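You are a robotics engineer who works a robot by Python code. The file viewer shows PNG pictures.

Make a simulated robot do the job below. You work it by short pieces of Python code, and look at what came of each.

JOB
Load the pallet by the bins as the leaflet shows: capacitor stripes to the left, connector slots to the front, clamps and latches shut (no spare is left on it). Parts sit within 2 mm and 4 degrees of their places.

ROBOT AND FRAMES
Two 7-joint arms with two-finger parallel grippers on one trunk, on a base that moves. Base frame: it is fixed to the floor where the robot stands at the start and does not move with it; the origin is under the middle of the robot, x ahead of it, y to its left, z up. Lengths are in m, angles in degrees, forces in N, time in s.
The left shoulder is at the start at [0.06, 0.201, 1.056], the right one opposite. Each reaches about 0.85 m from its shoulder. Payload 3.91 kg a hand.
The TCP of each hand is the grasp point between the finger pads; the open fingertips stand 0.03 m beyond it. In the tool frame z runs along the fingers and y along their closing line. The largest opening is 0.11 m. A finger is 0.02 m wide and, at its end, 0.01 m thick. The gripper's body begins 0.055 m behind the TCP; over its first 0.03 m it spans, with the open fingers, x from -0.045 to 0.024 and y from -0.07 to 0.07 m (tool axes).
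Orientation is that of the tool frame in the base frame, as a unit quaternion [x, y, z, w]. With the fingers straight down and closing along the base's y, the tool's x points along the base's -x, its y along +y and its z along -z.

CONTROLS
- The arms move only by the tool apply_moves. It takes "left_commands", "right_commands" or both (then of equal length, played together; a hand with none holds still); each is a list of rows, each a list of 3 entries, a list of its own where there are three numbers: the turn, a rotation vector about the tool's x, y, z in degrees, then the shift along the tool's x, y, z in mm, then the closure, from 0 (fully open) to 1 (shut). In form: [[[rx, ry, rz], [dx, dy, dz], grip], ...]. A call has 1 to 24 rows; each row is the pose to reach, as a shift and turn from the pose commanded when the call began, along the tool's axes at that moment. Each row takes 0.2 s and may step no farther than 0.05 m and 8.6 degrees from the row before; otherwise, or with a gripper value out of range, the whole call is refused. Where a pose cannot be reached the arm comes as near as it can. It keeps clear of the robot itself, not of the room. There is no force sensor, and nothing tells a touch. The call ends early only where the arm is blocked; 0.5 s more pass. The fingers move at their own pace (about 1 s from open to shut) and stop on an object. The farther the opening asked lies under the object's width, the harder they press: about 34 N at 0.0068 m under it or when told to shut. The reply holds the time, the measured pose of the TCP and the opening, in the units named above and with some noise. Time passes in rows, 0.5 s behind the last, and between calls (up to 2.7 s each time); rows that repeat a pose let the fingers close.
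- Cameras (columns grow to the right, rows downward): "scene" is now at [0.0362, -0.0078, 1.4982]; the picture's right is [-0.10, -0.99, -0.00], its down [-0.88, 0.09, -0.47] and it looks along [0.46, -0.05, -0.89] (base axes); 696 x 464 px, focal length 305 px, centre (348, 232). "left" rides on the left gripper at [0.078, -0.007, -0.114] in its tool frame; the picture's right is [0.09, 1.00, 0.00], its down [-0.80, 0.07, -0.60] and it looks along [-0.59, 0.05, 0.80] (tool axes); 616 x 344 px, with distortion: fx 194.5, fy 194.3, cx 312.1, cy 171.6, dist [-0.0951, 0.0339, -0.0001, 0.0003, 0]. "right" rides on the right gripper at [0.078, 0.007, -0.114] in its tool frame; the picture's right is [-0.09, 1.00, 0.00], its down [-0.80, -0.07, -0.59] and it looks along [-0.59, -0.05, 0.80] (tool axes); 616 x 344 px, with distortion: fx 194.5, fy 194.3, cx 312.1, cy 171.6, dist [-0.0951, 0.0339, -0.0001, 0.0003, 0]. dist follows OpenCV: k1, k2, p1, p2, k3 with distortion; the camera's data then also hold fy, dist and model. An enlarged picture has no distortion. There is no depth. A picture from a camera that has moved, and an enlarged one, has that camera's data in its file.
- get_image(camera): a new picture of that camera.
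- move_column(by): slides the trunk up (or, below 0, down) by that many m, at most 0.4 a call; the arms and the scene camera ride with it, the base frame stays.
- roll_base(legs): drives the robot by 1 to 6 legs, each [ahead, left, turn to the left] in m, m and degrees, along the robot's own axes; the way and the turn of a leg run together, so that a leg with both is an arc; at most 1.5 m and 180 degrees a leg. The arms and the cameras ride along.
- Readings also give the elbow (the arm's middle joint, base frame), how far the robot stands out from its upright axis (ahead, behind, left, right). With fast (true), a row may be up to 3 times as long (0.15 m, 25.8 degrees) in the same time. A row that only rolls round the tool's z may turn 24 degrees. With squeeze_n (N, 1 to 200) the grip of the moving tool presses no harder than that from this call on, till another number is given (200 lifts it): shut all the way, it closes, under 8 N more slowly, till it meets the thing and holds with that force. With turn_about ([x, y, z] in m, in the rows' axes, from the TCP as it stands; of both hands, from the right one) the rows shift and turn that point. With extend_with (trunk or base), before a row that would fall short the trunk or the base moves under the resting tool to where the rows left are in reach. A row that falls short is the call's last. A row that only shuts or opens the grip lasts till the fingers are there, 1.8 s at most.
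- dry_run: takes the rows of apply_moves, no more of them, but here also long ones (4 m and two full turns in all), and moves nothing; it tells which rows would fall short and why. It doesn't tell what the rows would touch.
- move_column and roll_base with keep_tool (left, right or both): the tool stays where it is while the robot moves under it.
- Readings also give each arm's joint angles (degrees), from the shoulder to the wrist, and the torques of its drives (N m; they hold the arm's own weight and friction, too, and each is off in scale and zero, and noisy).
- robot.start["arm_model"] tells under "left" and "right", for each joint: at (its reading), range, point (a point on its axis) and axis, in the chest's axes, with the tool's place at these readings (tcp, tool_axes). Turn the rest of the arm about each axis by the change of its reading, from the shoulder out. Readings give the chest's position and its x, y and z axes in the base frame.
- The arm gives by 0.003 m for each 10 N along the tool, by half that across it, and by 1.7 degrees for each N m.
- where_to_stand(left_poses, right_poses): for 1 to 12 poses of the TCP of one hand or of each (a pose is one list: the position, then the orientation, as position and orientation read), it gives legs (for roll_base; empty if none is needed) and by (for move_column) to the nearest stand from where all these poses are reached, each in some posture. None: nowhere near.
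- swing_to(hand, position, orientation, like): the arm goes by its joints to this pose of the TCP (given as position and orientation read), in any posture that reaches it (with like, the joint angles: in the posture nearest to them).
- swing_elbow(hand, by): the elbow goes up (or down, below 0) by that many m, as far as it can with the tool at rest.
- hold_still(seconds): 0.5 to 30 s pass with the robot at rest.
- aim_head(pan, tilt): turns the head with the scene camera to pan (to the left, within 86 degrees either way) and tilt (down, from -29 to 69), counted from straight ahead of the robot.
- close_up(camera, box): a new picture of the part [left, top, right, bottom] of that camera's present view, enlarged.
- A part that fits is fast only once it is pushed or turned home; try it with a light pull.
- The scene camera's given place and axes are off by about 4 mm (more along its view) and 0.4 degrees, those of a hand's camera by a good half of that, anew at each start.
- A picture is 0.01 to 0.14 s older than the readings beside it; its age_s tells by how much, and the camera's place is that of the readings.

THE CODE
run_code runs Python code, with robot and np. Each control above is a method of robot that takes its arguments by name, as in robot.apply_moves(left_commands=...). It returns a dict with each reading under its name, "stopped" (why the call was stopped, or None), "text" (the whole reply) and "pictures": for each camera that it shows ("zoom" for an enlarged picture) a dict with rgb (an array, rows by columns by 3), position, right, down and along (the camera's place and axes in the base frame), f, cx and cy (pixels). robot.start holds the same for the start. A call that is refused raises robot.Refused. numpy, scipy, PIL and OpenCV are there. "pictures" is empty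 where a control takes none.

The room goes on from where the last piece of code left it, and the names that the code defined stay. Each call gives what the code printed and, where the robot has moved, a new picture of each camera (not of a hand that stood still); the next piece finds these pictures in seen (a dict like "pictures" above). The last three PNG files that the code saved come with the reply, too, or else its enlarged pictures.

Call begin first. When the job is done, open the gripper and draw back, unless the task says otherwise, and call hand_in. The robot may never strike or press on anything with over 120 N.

Request:
begin()

```text
The code runs in /workdir/runs/start0.
time: 0.0
left_position: [0.4889, 0.1084, 1.0482]
left_orientation: [-0.001, 1.0, 0.001, -0.001]
left_width: 0.1098
left_joint angles: [-21.4, 30.9, -2.1, 84.9, -18.7, 72.1, 26.5]
left_joint torques: [-4.41, -11.33, 2.28, -4.91, -0.02, 0.01, -0.16]
left_elbow: [0.223, 0.2402, 1.3529]
right_position: [0.1562, -0.5751, 1.0367]
right_orientation: [-0.001, 1.0, 0.0, 0.0]
right_width: 0.1101
right_joint angles: [70.0, -1.4, -1.5, 97.9, -6.9, 64.6, -69.6]
right_joint torques: [-1.29, -10.01, 0.82, -4.22, -0.2, 0.01, 0.02]
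right_elbow: [0.0589, -0.3079, 1.3764]
trunk travel left (down, up): [-0.5, 0.09]
robot x, y, heading: [-0.0004, 0.0045, -0.0]
stands out: [0.539, 0.287, 0.309, 0.645]
chest position: [0.0012, -0.0019, 1.0558]
chest axes: [[1.0, 0.0, -0.0012], [0.0, 1.0, 0.0009], [0.0012, -0.0009, 1.0]]
head pan, tilt: [-5.8, 62.2]
at 0 s; pictures: scene, right, left
```

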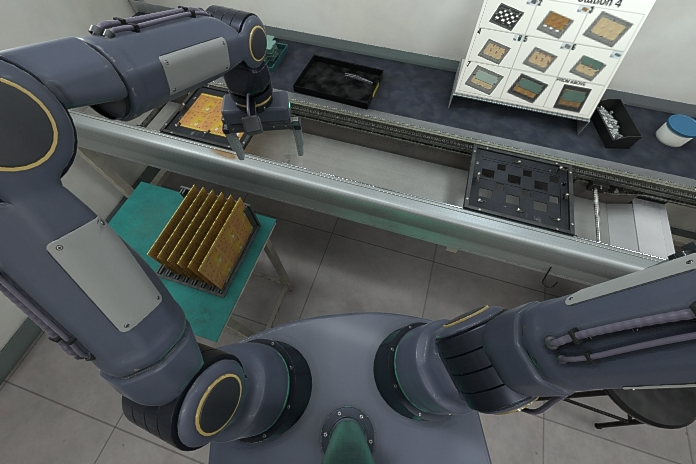

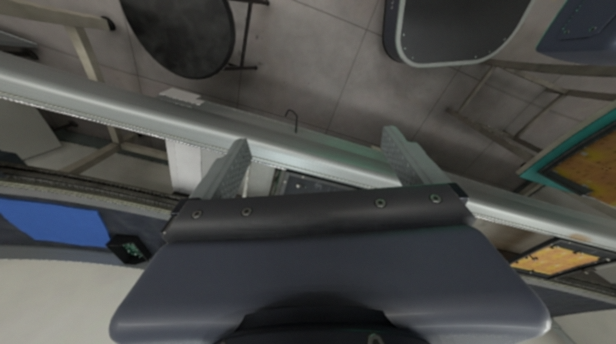

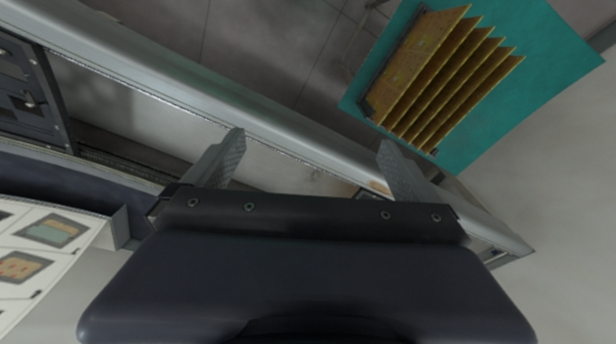

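```python
from PIL import Image
import cv2, os, json
def save(p,name):
    Image.fromarray(p['rgb'] if isinstance(p,dict) else p).save(name)
print(robot.start.keys())
print(robot.start['arm_model'])
r=robot.close_up(camera='scene',box=[440,0,660,130]); save(r['pictures']['zoom'],'a.png'); print(r['text']); print({k:v for k,v in r['pictures']['zoom'].items() if k!='rgb'}, r['pictures']['zoom']['rgb'].shape)
r=robot.close_up(camera='scene',box=[450,130,610,240]); save(r['pictures']['zoom'],'b.png')
r=robot.close_up(camera='scene',box=[140,20,400,170]); save(r['pictures']['zoom'],'c.png')
```

```text
dict_keys(['stopped', 'text', 'time', 'left_position', 'left_orientation', 'left_width', 'left_joint angles', 'left_joint torques', 'left_elbow', 'right_position', 'right_orientation', 'right_width', 'right_joint angles', 'right_joint torques', 'right_elbow', 'trunk travel left (down, up)', 'robot x, y, heading', 'stands out', 'chest position', 'chest axes', 'head pan, tilt', 'pictures', 'arm_model'])
{'left': {'at': [-21.35, 30.9, -2.11, 84.85, -18.72, 72.09, 26.5], 'range': [[-129.0, 129.0], [-84.0, 118.0], [-147.0, 147.0], [2.0, 152.0], [-164.0, 164.0], [-115.0, 115.0], [-172.0, 172.0]], 'point': [[0.0589, 0.147, -0.151], [0.0587, 0.2023, 0.0001], [0.1071, 0.2144, 0.0884], [0.22, 0.2427, 0.2944], [0.3051, 0.2002, 0.2639], [0.4858, 0.1101, 0.199], [0.4859, 0.11, 0.129]], 'axis': [[-0.0012, 0.3437, 0.9391], [0.3645, 0.8746, -0.3197], [-0.4773, -0.1193, -0.8706], [0.3349, 0.8913, -0.3057], [-0.852, 0.425, 0.3058], [0.4463, 0.8949, -0.0002], [-0.0015, 0.001, 1.0]], 'slides': [False, False, False, False, False, False, False], 'tcp': [0.4861, 0.1099, -0.006], 'tool_axes': [[-1.0, 0.0, -0.0015], [0.0, 1.0, -0.001], [0.0015, -0.001, -1.0]]}, 'right': {'at': [69.96, -1.41, -1.53, 97.88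, -6.95, 64.6, -69.56], 'range': [[-129.0, 129.0], [-84.0, 118.0], [-147.0, 147.0], [2.0, 152.0], [-164.0, 164.0], [-115.0, 115.0], [-172.0, 172.0]], 'point': [[0.0589, -0.1454, -0.1508], [0.0587, -0.2005, 0.0005], [0.0577, -0.233, 0.0965], [0.0554, -0.3087, 0.3207], [0.087, -0.3933, 0.278], [0.154, -0.5729, 0.1872], [0.1541, -0.573, 0.1172]], 'axis': [[0.0012, 0.3421, -0.9397], [0.9393, 0.322, 0.1184], [-0.0096, -0.3202, 0.9473], [0.9482, 0.2981, 0.1104], [0.316, -0.8469, -0.4277], [0.9371, 0.3492, 0.001], [0.0014, -0.0009, -1.0]], 'slides': [False, False, False, False, False, False, False], 'tcp': [0.1543, -0.5731, -0.0178], 'tool_axes': [[-1.0, 0.0, -0.0014], [0.0, 1.0, -0.001], [0.0014, -0.0009, -1.0]]}}
3.16 times; it has an f, cx and cy of its own
{'position': array([ 0.0362, -0.0078,  1.4982]), 'right': array([-1.008e-01, -9.949e-01, -7.000e-04]), 'down': array([-0.8806,  0.0895, -0.4653]), 'along': array([ 0.463 , -0.0462, -0.8852]), 'f': 963.6, 'cx': -291.1, 'cy': 734.0, 'age_s': 0.024} (464, 696, 3)
at 0 s; pictures: a.png, b.png, c.png
```

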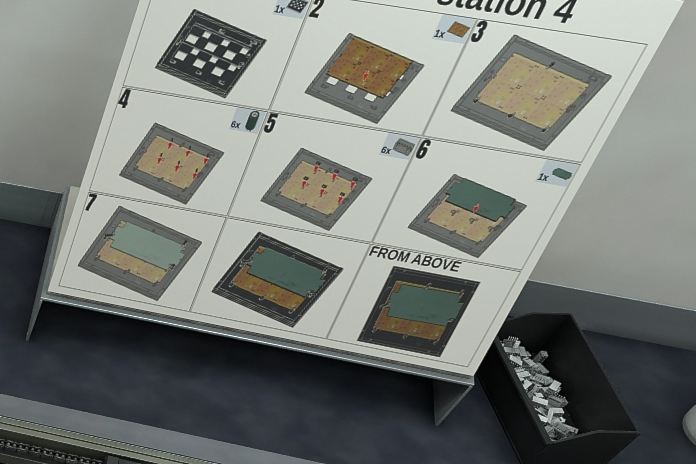

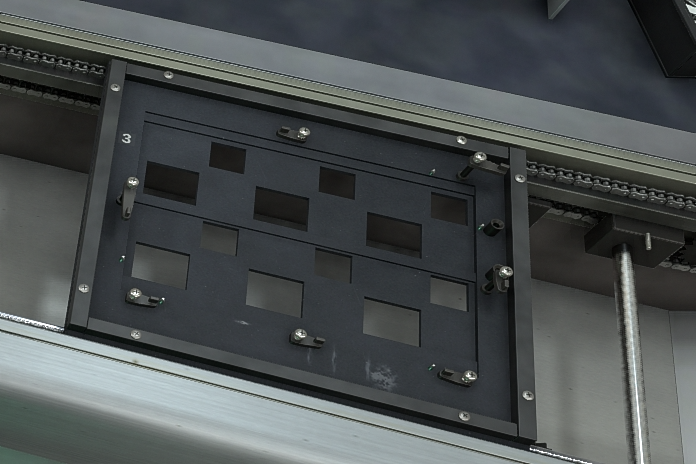

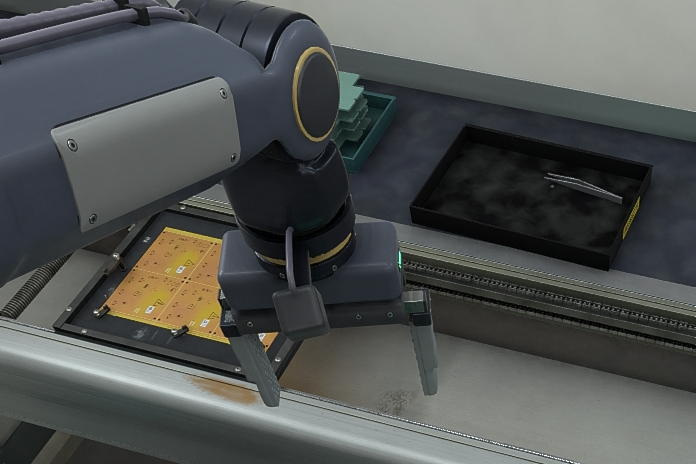

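```python
r=robot.aim_head(pan=-30,tilt=40); print(r['text'])
p=robot.get_image(camera='scene')['pictures']['scene']; save(p,'a.png')
r=robot.aim_head(pan=-70,tilt=45)
p=robot.get_image(camera='scene')['pictures']['scene']; save(p,'b.png')
r=robot.aim_head(pan=35,tilt=45)
p=robot.get_image(camera='scene')['pictures']['scene']; save(p,'c.png')
r=robot.aim_head(pan=-30,tilt=40)
```

```text
time: 1.3
left_position: [0.4891, 0.1085, 1.0486]
left_orientation: [-0.001, 1.0, 0.001, -0.001]
left_width: 0.1098
left_joint angles: [-21.4, 30.9, -2.1, 84.7, -18.7, 72.3, 26.5]
left_joint torques: [-4.36, -11.44, 2.33, -5.05, -0.03, 0.02, -0.16]
left_elbow: [0.223, 0.2402, 1.3529]
right_position: [0.1564, -0.575, 1.0368]
right_orientation: [-0.001, 1.0, 0.001, 0.0]
right_width: 0.1101
right_joint angles: [69.9, -1.4, -1.5, 97.8, -7.0, 64.7, -69.5]
right_joint torques: [-1.28, -10.48, 0.48, -4.29, -0.17, 0.01, 0.04]
right_elbow: [0.0589, -0.3079, 1.3764]
trunk travel left (down, up): [-0.5, 0.09]
robot x, y, heading: [-0.0004, 0.0045, -0.0]
stands out: [0.539, 0.287, 0.309, 0.645]
chest position: [0.0012, -0.0019, 1.0558]
chest axes: [[1.0, 0.0, -0.0012], [0.0, 1.0, 0.0009], [0.0012, -0.0009, 1.0]]
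head pan, tilt: [-29.9, 40.0]
at 7 s; pictures: scene, a.png, b.png, c.png
```

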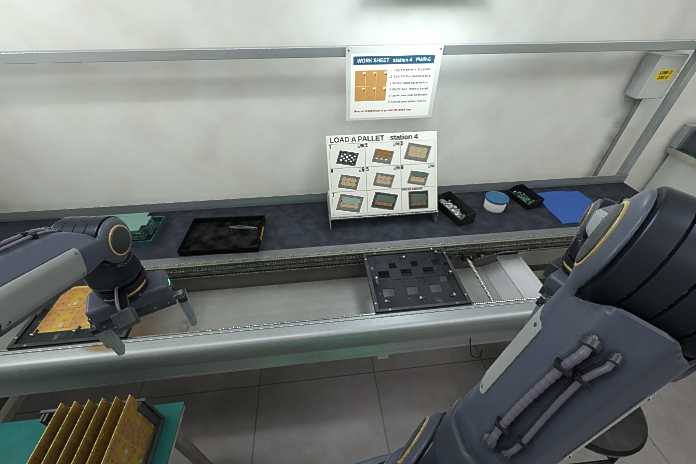

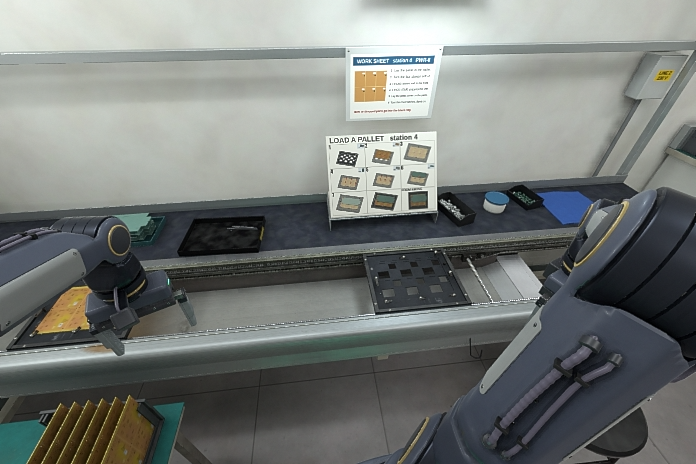

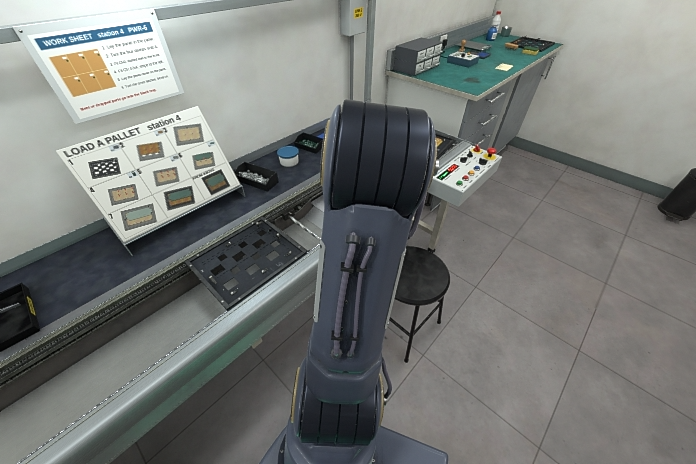

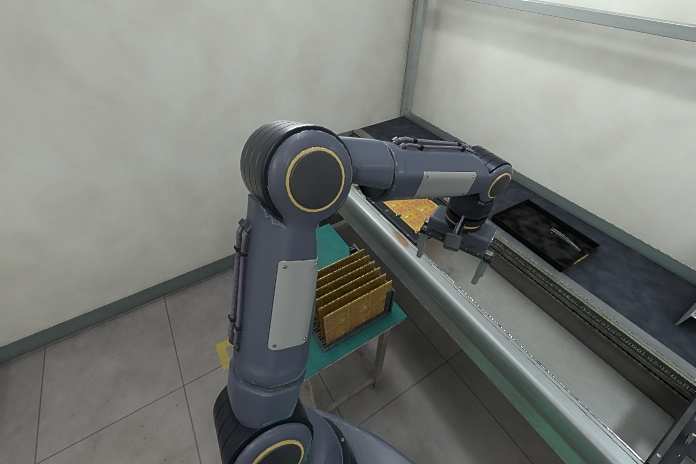

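```python
def zoom(cam,box,name=None):
    r=robot.close_up(camera=cam,box=[float(b) for b in box]); p=r['pictures']['zoom']
    if name: save(p,name)
    return p
zoom('scene',[335,42,451,122],'a.png')
zoom('scene',[325,130,441,175],'b.png')
zoom('scene',[325,165,441,220],'c.png')
```

```text
at 7 s; pictures: a.png, b.png, c.png
```

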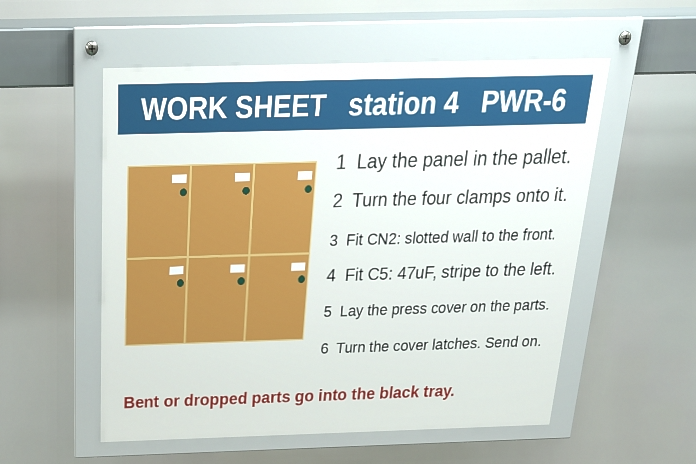

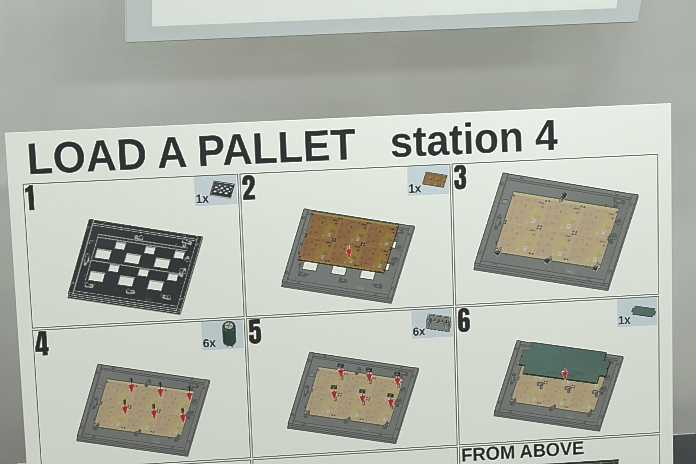

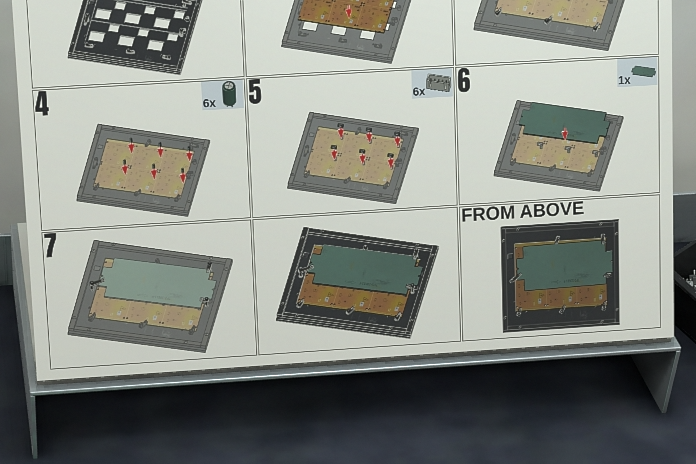

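```python
import time
from scipy.spatial.transform import Rotation as Rot
np.set_printoptions(precision=4,suppress=True,linewidth=150)
def ray(p,u,v):
    x=(u-p['cx'])/p['f']; y=(v-p['cy'])/p.get('fy',p['f'])
    if p.get('dist') is not None:
        pt=cv2.undistortPoints(np.array([[[x,y]]],float),np.eye(3),np.array(p['dist'],float))[0,0]; x,y=pt
    d=np.array(p['right'])*x+np.array(p['down'])*y+np.array(p['along'])
    return np.array(p['position'],float),d/np.linalg.norm(d)
def onz(p,u,v,z):
    o,d=ray(p,u,v); return o+d*(z-o[2])/d[2]
def proj(p,P):
    P=np.atleast_2d(P)-np.array(p['position'])
    z=P@np.array(p['along']); x=P@np.array(p['right'])/z; y=P@np.array(p['down'])/z
    if p.get('dist') is not None:
        k1,k2,p1,p2,k3=p['dist']; r2=x*x+y*y; s=1+k1*r2+k2*r2**2+k3*r2**3
        x,y=x*s+2*p1*x*y+p2*(r2+2*x*x), y*s+p1*(r2+2*y*y)+2*p2*x*y
    return np.squeeze(np.c_[x*p['f']+p['cx'],y*p.get('fy',p['f'])+p['cy']])
def tri(obs):
    A=np.zeros((3,3));b=np.zeros(3);rs=[]
    for p,u,v in obs:
        o,d=ray(p,u,v); M=np.eye(3)-np.outer(d,d); A+=M;b+=M@o; rs.append((o,M))
    X=np.linalg.solve(A,b)
    return X,[round(float(np.linalg.norm(M@(X-o))),4) for o,M in rs]
print({k:v for k,v in robot.start['pictures']['left'].items() if k!='rgb'})
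Z1=zoom('scene',[430,175,546,232],'a.png')
Z2=zoom('scene',[360,235,476,318],'b.png')
Z3=zoom('scene',[100,195,276,265],'c.png')
```

```text
{'position': array([0.4113, 0.1004, 1.1635]), 'right': array([-0.0886,  0.996 ,  0.0001]), 'down': array([0.8015, 0.0713, 0.5938]), 'along': array([ 0.5914,  0.0527, -0.8046]), 'f': 194.5, 'cx': 312.1, 'cy': 171.6, 'fy': 194.3, 'dist': array([-0.0951,  0.0339, -0.0001,  0.0003,  0.    ]), 'model': 'radial', 'age_s': 0.028}
at 7 s; pictures: a.png, b.png, c.png
```

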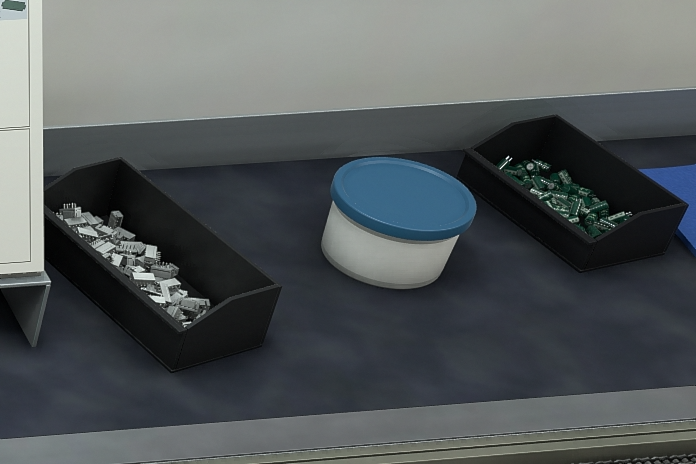

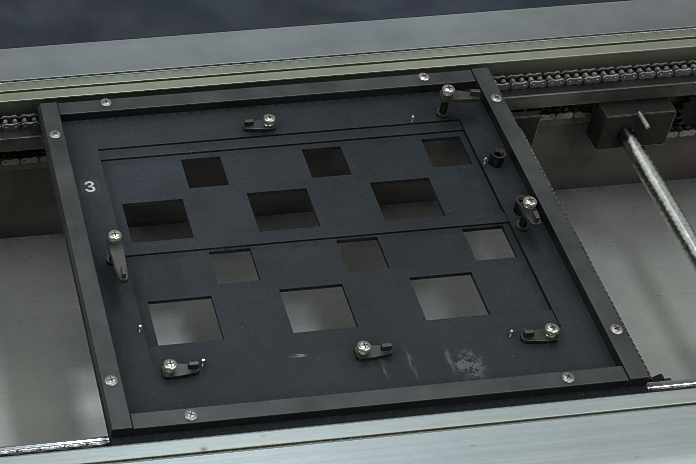

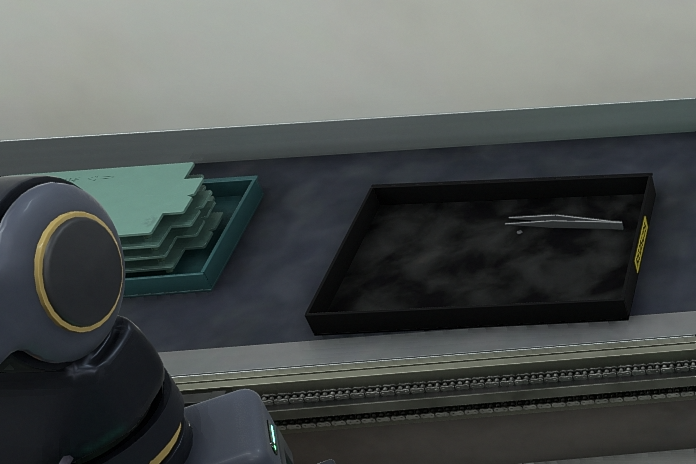

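```python
ZL=zoom('left',[0,20,130,160],'a.png')
ZR=zoom('right',[250,150,380,210],'b.png')
print(ZL['rgb'].shape,ZR['rgb'].shape)
```

```text
(346, 616, 3) (346, 616, 3)
at 7 s; pictures: a.png, b.png
```

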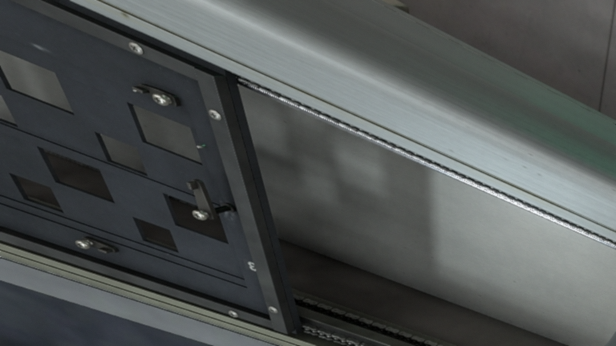

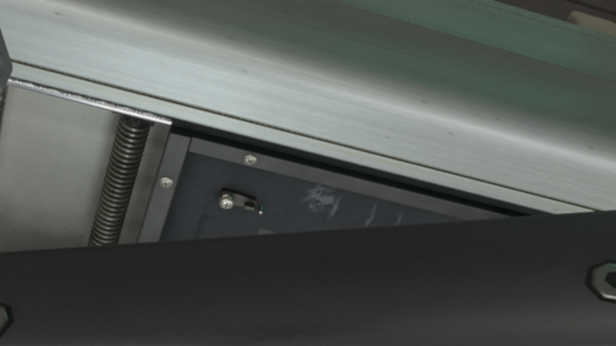

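```python
print(tri([(Z2,191,415),(ZL,135,48)]))
print(tri([(Z2,111,381),(ZL,215,115)]))
print(tri([(Z2,55,134),(ZL,272,310)]))
print(tri([(Z2,105,103),(ZL,233,313)]))
print(tri([(Z2,568,378),(ZR,250,160)]))
print(tri([(Z2,616,329),(ZR,166,182)]))
```

```text
(array([ 0.4595, -0.4256,  0.766 ]), [0.0017, 0.0017])
(array([ 0.499 , -0.4007,  0.7664]), [0.0019, 0.0019])
(array([ 0.6741, -0.4751,  0.7668]), [0.0024, 0.0024])
(array([ 0.6824, -0.5185,  0.7655]), [0.0021, 0.0021])
(array([ 0.3756, -0.6168,  0.7665]), [0.0008, 0.0008])
(array([ 0.3862, -0.664 ,  0.7673]), [0.0008, 0.0008])
at 7 s; pictures: none, as the robot has not moved
```

```python
r=robot.aim_head(pan=10,tilt=65)
S1=robot.get_image(camera='scene')['pictures']['scene']; save(S1,'a.png')
ZL2=zoom('left',[330,0,610,180],'c.png')
Z4=zoom('scene',[170,130,380,320],'b.png')
```

```text
at 8 s; pictures: scene, a.png, c.png, b.png
```

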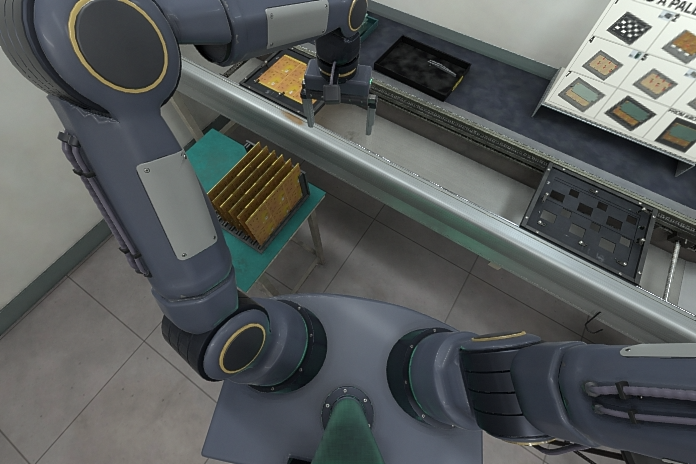

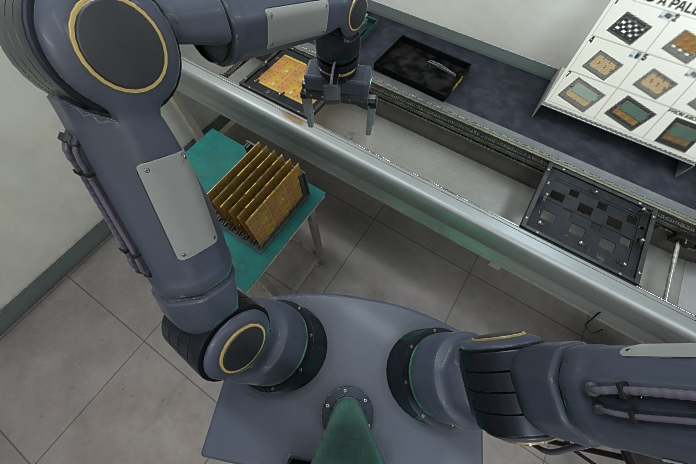

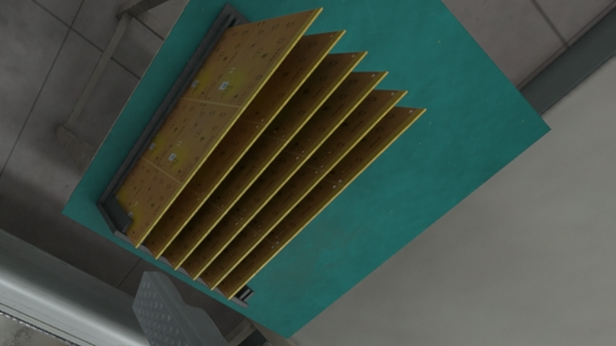

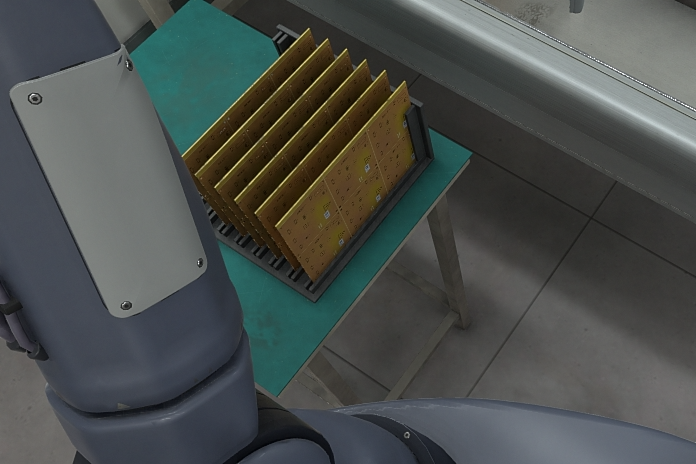

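```python
TH=np.radians(-23.4)
RW=Rot.from_euler('z',TH).as_matrix()   # W->base
def W(P): return np.asarray(P)@RW
def B(P): return np.asarray(P)@RW.T
def triw(obs):
    X,e=tri(obs); return W(X),e
for n,a,b in [('p1 near',(276,225),(322,9)),('p1 far',(405,82),(137,247)),('p2 near',(255,212),(344,31)),('p2 far',(385,71),(157,259)),('p6 far',(309,28),(229,299)),('table far right',(472,152),(63,212)),('rack corner',(314,302),(226,5))]:
    print(n,triw([(Z4,*a),(ZL2,*b)]))
for n,a in [('tab nr',(277,398)),('tab fr',(472,152)),('tab fl',(200,-2))]:
    print(n,W(onz(Z4,*a,0.55)))
print('floor leg',W(onz(Z4,462,326,0)))
for a in [(191,415),(111,381),(55,134),(105,103),(424,77),(496,98),(616,329),(568,378)]:
    print(W(onz(Z2,*a,0.7665)))
```

```text
p1 near (array([0.1812, 0.4536, 0.7737]), [0.0033, 0.0033])
p1 far (array([0.4181, 0.4614, 0.7606]), [0.0043, 0.0043])
p2 near (array([0.1808, 0.4832, 0.7737]), [0.0029, 0.0029])
p2 far (array([0.4177, 0.4917, 0.7623]), [0.0048, 0.0048])
p6 far (array([0.4111, 0.5997, 0.7794]), [0.0046, 0.0046])
table far right (array([0.465 , 0.4087, 0.583 ]), [0.0034, 0.0034])
rack corner (array([0.1616, 0.4428, 0.5954]), [0.0025, 0.0025])
tab nr [0.0417 0.4155 0.55  ]
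tab fr [0.4824 0.4195 0.55  ]
tab fl [0.4805 0.9711 0.55  ]
floor leg [0.3824 0.4203 0.    ]
[ 0.5883 -0.2076  0.7665]
[ 0.6148 -0.1693  0.7665]
[ 0.8044 -0.1685  0.7665]
[ 0.8283 -0.2047  0.7665]
[ 0.8288 -0.4153  0.7665]
[ 0.8045 -0.455   0.7665]
[ 0.6177 -0.4561  0.7665]
[ 0.5887 -0.4166  0.7665]
at 8 s; pictures: none, as the robot has not moved
```

```python
S0=robot.start['pictures']['scene']
print('stool',W(onz(S0,655,400,0.5)),W(onz(S0,590,423,0.15)))
R0=robot.start['pictures']['right']
print('stool',triw([(S0,610,395),(R0,232,20)]))
LAST={}
def upd(r):
    global LAST
    LAST=r; return r
def meas(h,r=None):
    r=r or LAST
    return W(np.array(r[h+'_position'])), RW.T@Rot.from_quat(r[h+'_orientation']).as_matrix()
def st(r=None):
    r=r or LAST
    for h in ('left','right'):
        p,R=meas(h,r); print(h,'p',p,'x',R[:,0].round(3),'y',R[:,1].round(3),'z',R[:,2].round(3),'w',r[h+'_width'],'q',r[h+'_joint angles'],'elb',W(r[h+'_elbow']).round(2))
    b=r['robot x, y, heading']; print('base',W([b[0],b[1],0])[:2],round(b[2]+23.4,2),'chest z',r['chest position'][2],'out',r['stands out'],'stopped',r['stopped'],'t',r['time'])
r=upd(robot.roll_base(legs=[[0,0,-23.4]])); st()
r=upd(robot.aim_head(pan=0,tilt=65))
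```

```text
stool [ 0.2835 -0.8374  0.5   ] [ 0.2134 -0.8899  0.15  ]
stool (array([ 0.3039, -0.7451,  0.4365]), [0.0355, 0.0355])
left p [0.4885 0.1096 1.0486] x [-1.     0.001  0.003] y [0.001 1.    0.004] z [-0.003  0.004 -1.   ] w 0.1098 q [-21.4, 31.0, -2.1, 84.7, -18.8, 72.2, 26.5] elb [0.22 0.24 1.35]
right p [ 0.1593 -0.5746  1.0367] x [-1.    -0.001  0.   ] y [-0.001  1.     0.002] z [-0.     0.002 -1.   ] w 0.1101 q [69.9, -1.4, -1.5, 97.8, -6.9, 64.7, -69.5] elb [ 0.06 -0.31  1.38]
base [0.0011 0.001 ] 0.1 chest z 1.0557 out [0.539, 0.287, 0.308, 0.645] stopped None t 9.7
at 11 s; pictures: scene, right, left
```

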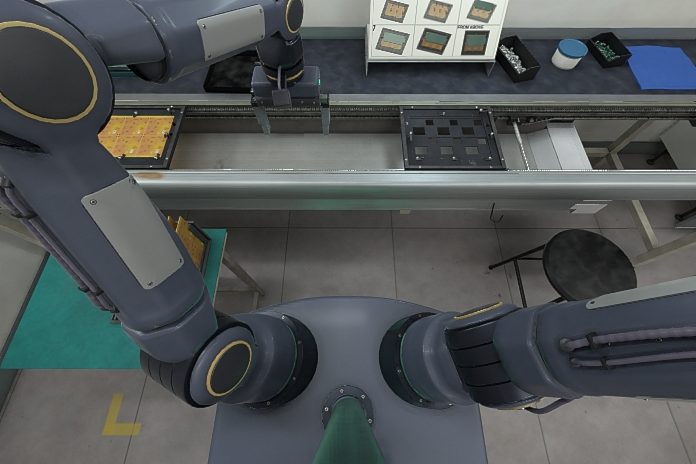

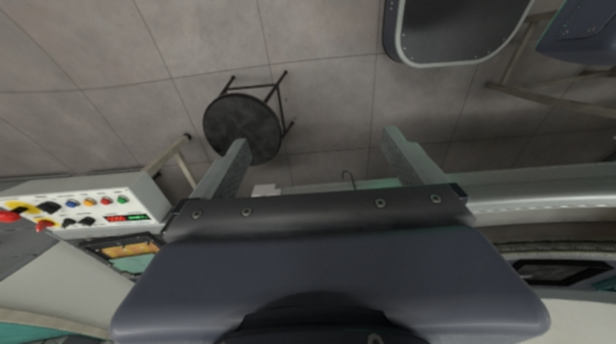

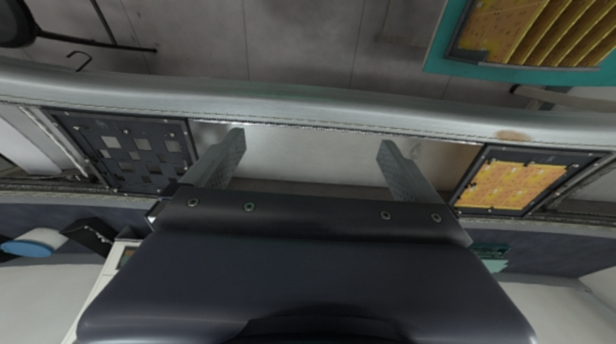

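```python
from PIL import ImageDraw
CMD={h:meas(h) for h in ('left','right')}
GRIP={'left':0.0,'right':0.0}
RD=np.array([[-1,0,0],[0,1,0],[0,0,-1]],float).T
def rx(a): return Rot.from_euler('x',a,degrees=True).as_matrix()
def ry(a): return Rot.from_euler('y',a,degrees=True).as_matrix()
def rz(a): return Rot.from_euler('z',a,degrees=True).as_matrix()
def sync(h=None):
    for k in ([h] if h else ['left','right']): CMD[k]=meas(k)
def g_of(w): return float(np.clip(1-w/0.11,0,1))
def interp(p0,R0,p1,R1,step,astep,nmin=1):
    rv=Rot.from_matrix(R0.T@R1).as_rotvec()
    n=int(max(nmin,np.ceil(np.linalg.norm(p1-p0)/step-1e-9),np.ceil(np.degrees(np.linalg.norm(rv))/astep-1e-9)))
    return [(p0+(p1-p0)*i/n,R0@Rot.from_rotvec(rv*i/n).as_matrix()) for i in range(1,n+1)]
def rows_of(h,poses,grips):
    p0,R0=CMD[h]
    return [[Rot.from_matrix(R0.T@R).as_rotvec(degrees=True).tolist(),((R0.T@(p-p0))*1000).tolist(),float(g)] for (p,R),g in zip(poses,grips)]
def play(h,poses,grips=None,**kw):
    if grips is None: grips=[GRIP[h]]*len(poses)
    for i in range(0,len(poses),24):
        ps=poses[i:i+24]; gs=grips[i:i+24]
        r=upd(robot.apply_moves(**{h+'_commands':rows_of(h,ps,gs)},**kw))
        GRIP[h]=gs[-1]
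        pm,Rm=meas(h)
        err=np.linalg.norm(pm-ps[-1][0])
        if r['stopped'] or err>0.008:
            print('STOP',h,r['stopped'],'err',(pm-ps[-1][0]).round(4)); print(r['text'][:300]); sync(h); raise RuntimeError('move stopped')
        CMD[h]=(ps[-1][0].copy(),ps[-1][1].copy())
    return r
def go(h,p=None,R=None,d=None,step=0.035,astep=7,g=None,**kw):
    p0,R0=CMD[h]
    p1=p0.copy() if p is None else np.array(p,float)
    if d is not None: p1=p1+np.array(d,float)
    R1=R0 if R is None else R
    poses=interp(p0,R0,p1,R1,step,astep)
    return play(h,poses,[GRIP[h] if g is None else g]*len(poses),**kw)
def grip(h,w=None,g=None,**kw):
    g=g_of(w) if g is None else g
    r=play(h,[CMD[h]],[g],**kw); return r[h+'_width']
def dry(h,wps):
    r=robot.dry_run(**{h+'_commands':rows_of(h,[(np.array(p,float),R) for p,R in wps],[GRIP[h]]*len(wps))}); return r['text']
def qB(R): return Rot.from_matrix(RW@R).as_quat().tolist()
def swing(h,p,R,like=None):
    kw={} if like is None else {'like':[float(x) for x in like]}
    r=upd(robot.swing_to(hand=h,position=B(p).tolist(),orientation=qB(R),**kw)); sync(h)
    if r['stopped']: print('swing stopped',r['stopped'])
    return r
def pic(cam): return robot.get_image(camera=cam)['pictures'][cam]
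def pw(p,P): return proj(p,B(P))
def ow(p,u,v,z): return W(onz(p,u,v,z))
def look(cam,P,half,name=None,base=None):
    p=base or pic(cam); P=np.array(P,float)
    c=pw(p,P); d=np.linalg.norm(B(P)-p['position'])
    pts=np.array([pw(p,P+np.array(o)*half) for o in [(1,1,0),(1,-1,0),(-1,1,0),(-1,-1,0)]])
    lo=pts.min(0);hi=pts.max(0); H,Wd=p['rgb'].shape[:2]
    lo=np.maximum(lo,0);hi=np.minimum(hi,[Wd,H])
    return zoom(cam,[lo[0],lo[1],hi[0],hi[1]],name)
def ortho(p,z,X0,X1,Y0,Y1,res,name=None,grid=0.01,gain=1.0,marks=()):
    # picture: up = +X, left = +Y
    nh=int(round((X1-X0)/res)); nw=int(round((Y1-Y0)/res))
    XX=X1-(np.arange(nh)+0.0)*res; YY=Y1-(np.arange(nw)+0.0)*res
    G=np.stack(np.broadcast_arrays(XX[:,None],YY[None,:],z),-1).reshape(-1,3)
    uv=pw(p,G).reshape(nh,nw,2).astype(np.float32)
    im=cv2.remap(p['rgb'],uv[...,0],uv[...,1],cv2.INTER_CUBIC)
    if gain!=1: im=(255*(im/255.)**(1/gain)).astype(np.uint8)
    raw=im.copy()
    if name:
        I=Image.fromarray(im); D=ImageDraw.Draw(I)
        if grid:
            for x in np.arange(np.ceil(X0/grid)*grid,X1,grid):
                v=(X1-x)/res; D.line([(0,v),(8,v)],fill=(255,255,0)); D.text((10,v-5),'%.0f'%(x*1000),fill=(255,255,0))
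            for y in np.arange(np.ceil(Y0/grid)*grid,Y1,grid):
                u=(Y1-y)/res; D.line([(u,0),(u,8)],fill=(255,255,0)); D.text((u-10,10),'%.0f'%(y*1000),fill=(255,255,0))
        for m in marks:
            u=(Y1-m[1])/res; v=(X1-m[0])/res; D.line([(u-5,v),(u+5,v)],fill=(255,0,0)); D.line([(u,v-5),(u,v+5)],fill=(255,0,0))
        I.save(name)
    return raw
S2=seen['scene']
print(ow(S2,140,135,0.76), ow(S2,590,268,0.48), ow(S2,490,267,0))
print(dry('left',[([0.62,0.55,0.95],RD),([0.72,0.58,0.93],RD)]))
```

```text
[0.7068 0.6539 0.76  ] [ 0.3716 -0.841   0.48  ] [ 0.5344 -0.7266  0.    ]
left hand would fall short: row 1, 2 (row 1: joint 4 at its end (1 is at the shoulder); short by 0.022 m and 0.0 degrees; no clear posture reaches the last pose from here; it does with the base 0.2 m ahead and 0.0 to the left; with extend_with the robot looks for a place from which the rows are in reach)
at 11 s; pictures: scene
```

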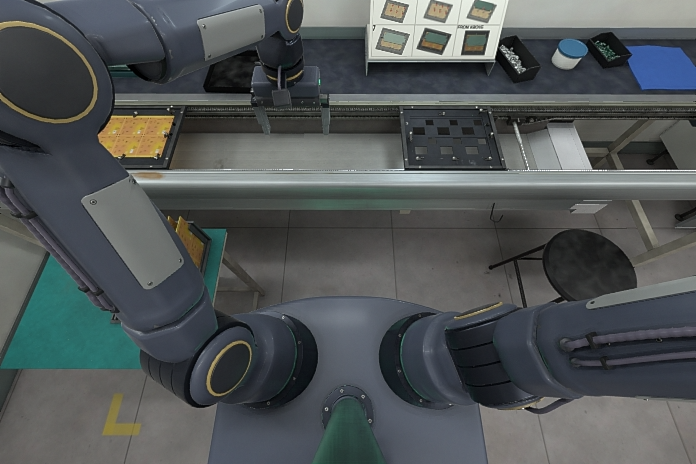

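```python
PA=pic('right')
go('right',[0.25,-0.62,1.0],rx(45)@rz(0)@RD); st()
PB=pic('right'); save(PB,'a.png')
```

```text
left p [0.489  0.1095 1.048 ] x [-1.    -0.001  0.   ] y [-0.001  1.     0.002] z [-0.     0.002 -1.   ] w 0.1098 q [-21.3, 30.9, -2.1, 85.0, -18.7, 72.0, 26.5] elb [0.22 0.24 1.35]
right p [ 0.2469 -0.6176  1.0012] x [-1.     0.002 -0.006] y [-0.002  0.72   0.694] z [ 0.006  0.694 -0.72 ] w 0.1101 q [77.4, 39.6, 17.7, 48.2, 0.3, 114.6, -61.5] elb [ 0.11 -0.49  1.23]
base [0.0011 0.001 ] 0.1 chest z 1.0561 out [0.539, 0.287, 0.308, 0.822] stopped None t 13.5
at 13 s; pictures: scene, right, a.png
```

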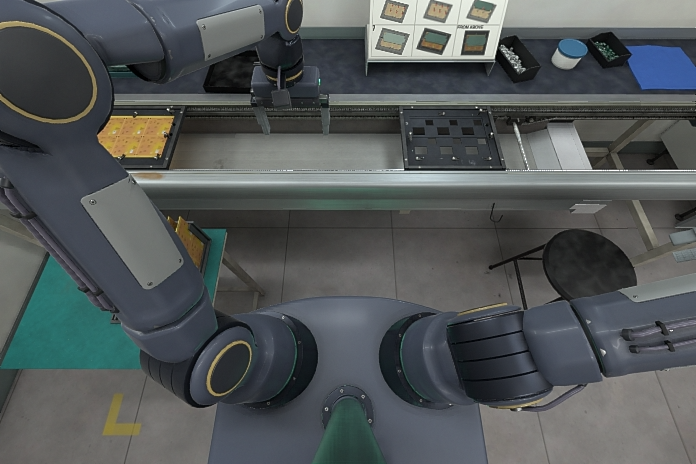

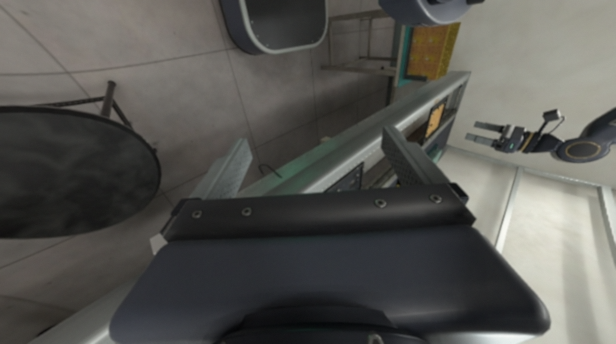

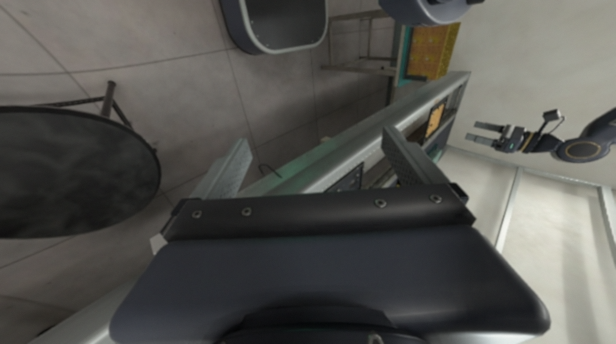

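```python
print('base corner',triw([(PA,402,59),(PB,253,46)]))
print('stool foot',triw([(PA,293,123),(PB,111,82)]))
for z in (0.2,0.25,0.3): print(z,ow(PA,450,65,z),ow(PB,300,50,z),ow(PA,398,20,z),ow(PB,244,15,z))
go('right',[0.2,-0.62,1.0],rx(45)@ry(30)@RD); st()
PC=pic('right'); save(PC,'a.png')
```

```text
base corner (array([ 0.2   , -0.16  ,  0.1376]), [0.0071, 0.0071])
stool foot (array([ 0.1999, -0.657 ,  0.8159]), [0.0451, 0.0451])
0.2 [0.2346 0.044  0.2   ] [0.2403 0.0668 0.2   ] [ 0.0548 -0.2199  0.2   ] [ 0.0805 -0.2099  0.2   ]
0.25 [0.2265 0.0118 0.25  ] [0.2362 0.0241 0.25  ] [ 0.0562 -0.2383  0.25  ] [ 0.0855 -0.237   0.25  ]
0.3 [ 0.2184 -0.0204  0.3   ] [ 0.2321 -0.0187  0.3   ] [ 0.0575 -0.2566  0.3   ] [ 0.0904 -0.2642  0.3   ]
STOP right None err [0.044  0.0013 0.0026]
time: 14.1
left_position: [0.4923, -0.0936, 1.0479]
left_orientation: [0.202, 0.979, 0.001, 0.0]
left_width: 0.1098
left_joint angles: [-21.3, 30.9, -2.1, 85.1, -18.7, 71.9, 26.5]
left_joint torques: [-4.36, -11.86, 2.5, -4.82, 0.0, 0.06, -0.15]
left_elbow: [0.299, 0.1334, 1.3507]
right_position: [-
Traceback (most recent call last):
  File "code12", line 5, in <module>
    go('right',[0.2,-0.62,1.0],rx(45)@ry(30)@RD); st()
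    ~~^^^^^^^^^^^^^^^^^^^^^^^^^^^^^^^^^^^^^^^^^^
  File "code10", line 37, in go
    return play(h,poses,[GRIP[h] if g is None else g]*len(poses),**kw)
  File "code10", line 28, in play
    print('STOP',h,r['stopped'],'err',(pm-ps[-1][0]).round(4)); print(r['text'][:300]); sync(h); raise RuntimeError('move stopped')
                                                                                                 ^^^^^^^^^^^^^^^^^^^^^^^^^^^^^^^^^^
RuntimeError: move stopped
at 14 s; pictures: scene
```

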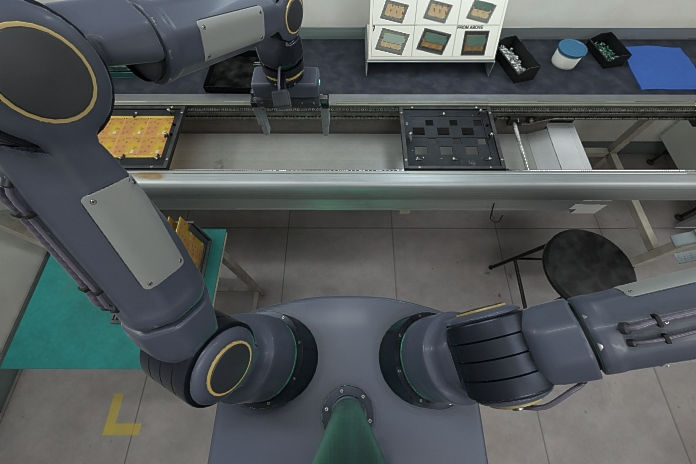

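```python
AM=robot.start['arm_model']
from scipy.optimize import least_squares
def fk_chest(h,q):
    m=AM[h]; R=np.eye(3); t=np.zeros(3); pts=[]
    for i in range(7):
        a=np.array(m['axis'][i]); a=a/np.linalg.norm(a); c=np.array(m['point'][i])
        pts.append(R@c+t)
        K=np.array([[0,-a[2],a[1]],[a[2],0,-a[0]],[-a[1],a[0],0]]); th=np.radians(q[i]-m['at'][i])
        Ri=np.eye(3)+np.sin(th)*K+(1-np.cos(th))*K@K
        t=R@(c-Ri@c)+t; R=R@Ri
    return R@np.array(m['tcp'])+t, R@np.array(m['tool_axes']).T, np.array(pts)
def chest(r=None):
    r=r or LAST; return W(r['chest position']), RW.T@np.array(r['chest axes']).T
def fk(h,q,ch=None):
    c,Rc=ch or chest(); p,R,pts=fk_chest(h,q); return Rc@p+c,Rc@R,pts@Rc.T+c
def ik(h,p,R,q0,ch=None,margin=3,wq=0.002):
    ch=ch or chest(); rg=np.array(AM[h]['range']); lo=rg[:,0]+margin; hi=rg[:,1]-margin
    q0=np.clip(np.array(q0,float),lo+1e-3,hi-1e-3)
    def f(q):
        pp,RR,_=fk(h,q,ch); return np.r_[(pp-p)*100,Rot.from_matrix(R.T@RR).as_rotvec()*20,(q-q0)*wq]
    s=least_squares(f,q0,bounds=(lo,hi),max_nfev=60); e=f(s.x)
    return s.x,np.linalg.norm(e[:3])/100,np.degrees(np.linalg.norm(e[3:6])/20)
for h in ('left','right'): print(fk(h,LAST[h+'_joint angles'])[:2],meas(h))
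go('right',[0.25,-0.55,1.04],RD)
Z5=zoom('scene',[485,15,645,100],'a.png')
```

```text
(array([0.4867, 0.1085, 1.0495]), array([[-1.    , -0.0021, -0.0013],
       [-0.0021,  1.    ,  0.    ],
       [ 0.0013, -0.    , -1.    ]])) (array([0.489 , 0.1096, 1.0479]), array([[-1.    , -0.0015, -0.0004],
       [-0.0015,  1.    ,  0.002 ],
       [ 0.0004,  0.002 , -1.    ]]))
(array([ 0.2429, -0.6182,  1.0043]), array([[-0.9999, -0.0041, -0.0088],
       [-0.009 ,  0.7265,  0.6871],
       [ 0.0035,  0.6871, -0.7265]])) (array([ 0.244 , -0.6187,  1.0026]), array([[-1.    , -0.0029, -0.0057],
       [-0.006 ,  0.7257,  0.6879],
       [ 0.0022,  0.688 , -0.7257]]))
at 16 s; pictures: scene, right, a.png
```

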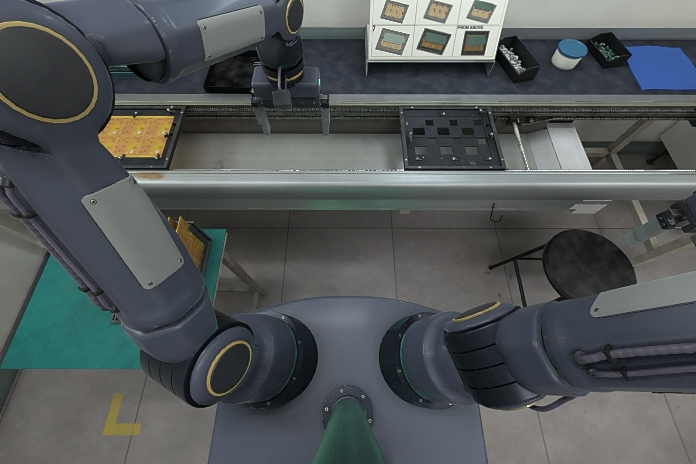

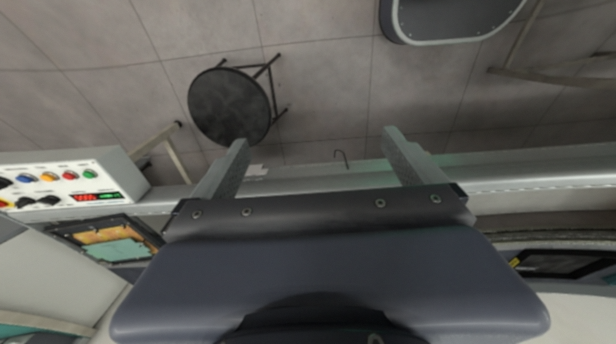

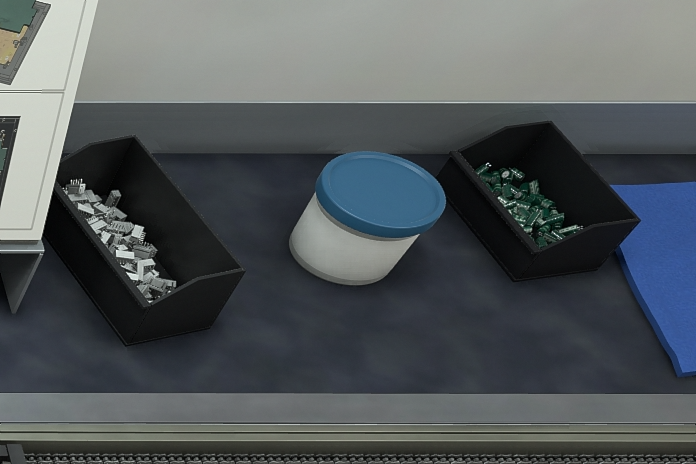

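```python
PD=seen['right']
for z in (0.76,0.78):
    print(z,'conn bottom',ow(Z5,128,345,z),ow(Z5,212,329,z),'cap bottom',ow(Z5,515,281,z),ow(Z5,597,269,z), 'shelf edge',ow(Z5,300,393,z),ow(Z5,300,153,z))
print('stool feet',ow(PD,280,55,0),ow(PD,288,110,0),ow(PD,224,60,0),ow(S2,490,267,0))
print('stool top',triw([(PD,230,107),(S2,590,268)]))
print('hook',triw([(PD,335,153),(S2,501,218)]))
print('rail',ow(S2,400,199,0.77),ow(S2,400,172,0.77),ow(S2,400,210,0.65))
print('base',triw([(PD,404,40),(PA,402,59)]))
zoom('right',[40,195,170,275],'a.png')
zoom('scene',[90,95,200,180],'b.png')
```

```text
0.76 conn bottom [ 0.9431 -0.5691  0.76  ] [ 0.9616 -0.6402  0.76  ] cap bottom [ 1.0188 -0.9012  0.76  ] [ 1.0336 -0.9733  0.76  ] shelf edge [ 0.8905 -0.6904  0.76  ] [ 1.1815 -0.7717  0.76  ]
0.78 conn bottom [ 0.9184 -0.5537  0.78  ] [ 0.9364 -0.6228  0.78  ] cap bottom [ 0.9921 -0.8767  0.78  ] [ 1.0064 -0.9469  0.78  ] shelf edge [ 0.8672 -0.6716  0.78  ] [ 1.1503 -0.7507  0.78  ]
stool feet [ 0.2448 -0.7191  0.    ] [ 0.5417 -0.7195  0.    ] [ 0.2379 -1.0221  0.    ] [ 0.5344 -0.7266  0.    ]
stool top (array([ 0.371 , -0.8582,  0.4591]), [0.0073, 0.0073])
hook (array([ 0.4956, -0.4961,  0.6145]), [0.0002, 0.0002])
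rail [ 0.4721 -0.1418  0.77  ] [ 0.5628 -0.1479  0.77  ] [ 0.5042 -0.1624  0.65  ]
base (array([ 0.2194, -0.1004,  0.0263]), [0.0089, 0.0089])
at 16 s; pictures: a.png, b.png
```

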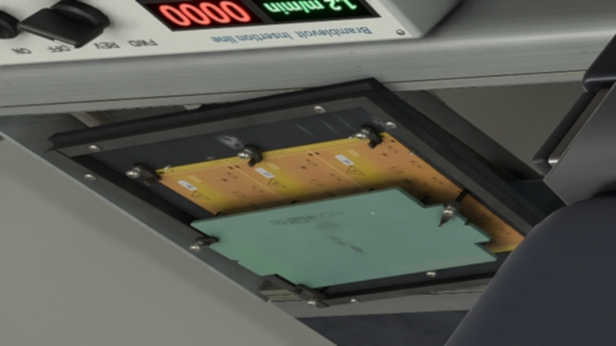

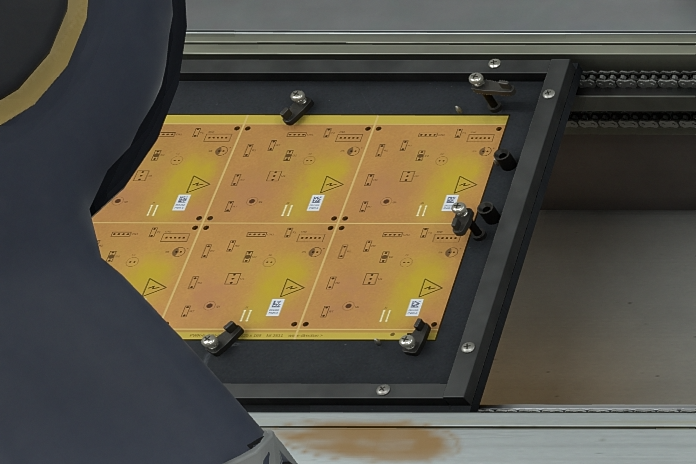

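```python
sync()
print(dry('left',[([0.5,0.1,1.03],ry(25)@rz(-90)@RD)]),dry('left',[([0.5,0.1,1.03],ry(25)@rz(90)@RD)]))
go('left',[0.5,0.1,1.03],rz(90)@RD); 
go('left',[0.5,0.1,1.03],ry(25)@rz(90)@RD); st()
PE=pic('left')
```

```text
every row is in reach every row is in reach
left p [0.4972 0.1011 1.0312] x [-0.002 -1.    -0.001] y [-0.907  0.001  0.422] z [-0.422  0.002 -0.907] w 0.1098 q [-25.5, 49.4, -18.8, 62.2, 0.2, 98.8, 103.6] elb [0.29 0.17 1.3 ]
right p [ 0.2496 -0.5488  1.0402] x [-1.    -0.01   0.006] y [-0.01   1.    -0.001] z [-0.006 -0.001 -1.   ] w 0.1101 q [66.0, 2.1, 12.0, 95.7, -13.4, 66.6, -50.7] elb [ 0.06 -0.33  1.37]
base [0.0011 0.001 ] 0.2 chest z 1.0574 out [0.642, 0.287, 0.293, 0.619] stopped None t 20.9
at 21 s; pictures: scene, left
```

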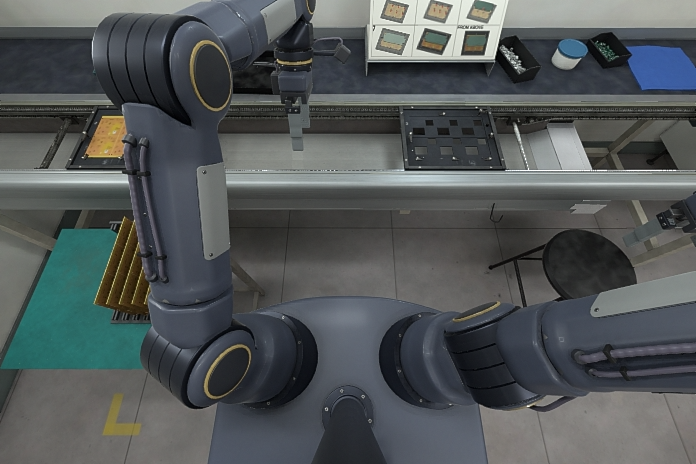

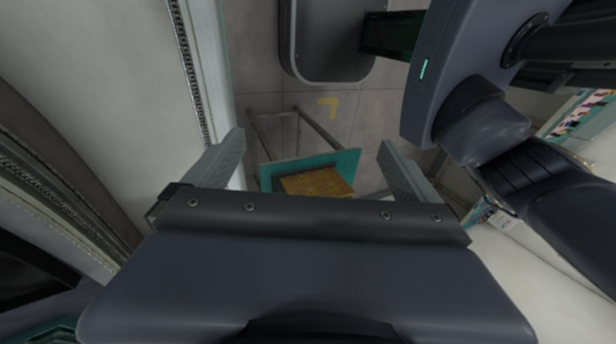

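```python
def onY(p,u,v,Y):
    o,d=ray(p,u,v); o=W(o); d=W(d); return o+d*(Y-o[1])/d[1]
def onX(p,u,v,X):
    o,d=ray(p,u,v); o=W(o); d=W(d); return o+d*(X-o[0])/d[0]
print('led',onY(PE,423,70,0),'bottom',onY(PE,409,70,0),'top',onY(PE,445,70,0))
print('top front',ow(S2,348,297,0.9),ow(S2,348,297,0.85))
print('base front',onY(PE,280,25,0),onY(PE,295,25,0), ow(PE,330,84,0.2))
zoom('left',[260,0,560,170],'a.png')
def wts(left=None,right=None):
    kw={}
    if left: kw['left_poses']=[B(p).tolist()+qB(R) for p,R in left]
    if right: kw['right_poses']=[B(p).tolist()+qB(R) for p,R in right]
    return robot.where_to_stand(**kw)['text']
print(wts(right=[([1.07,-0.92,0.80],RD)]))
print(wts(right=[([1.0,-0.59,0.80],RD)]))
print(wts(right=[([1.07,-0.92,0.80],ry(-25)@RD)]))
```

```text
led [0.762  0.     1.2866] bottom [0.732  0.     1.2801] top [0.8221 0.     1.2997]
top front [0.1696 0.0002 0.9   ] [0.1811 0.0003 0.85  ]
base front [0.2346 0.     0.1045] [0.2488 0.     0.3314] [-0.0086  0.2398  0.2   ]
legs: [[0.6, -0.375, 0.0]]
by: 0.0
legs: [[0.45, -0.225, 0.0]]
by: 0.0
legs: [[0.6, -0.375, 0.0]]
by: 0.0
at 21 s; pictures: scene, a.png
```

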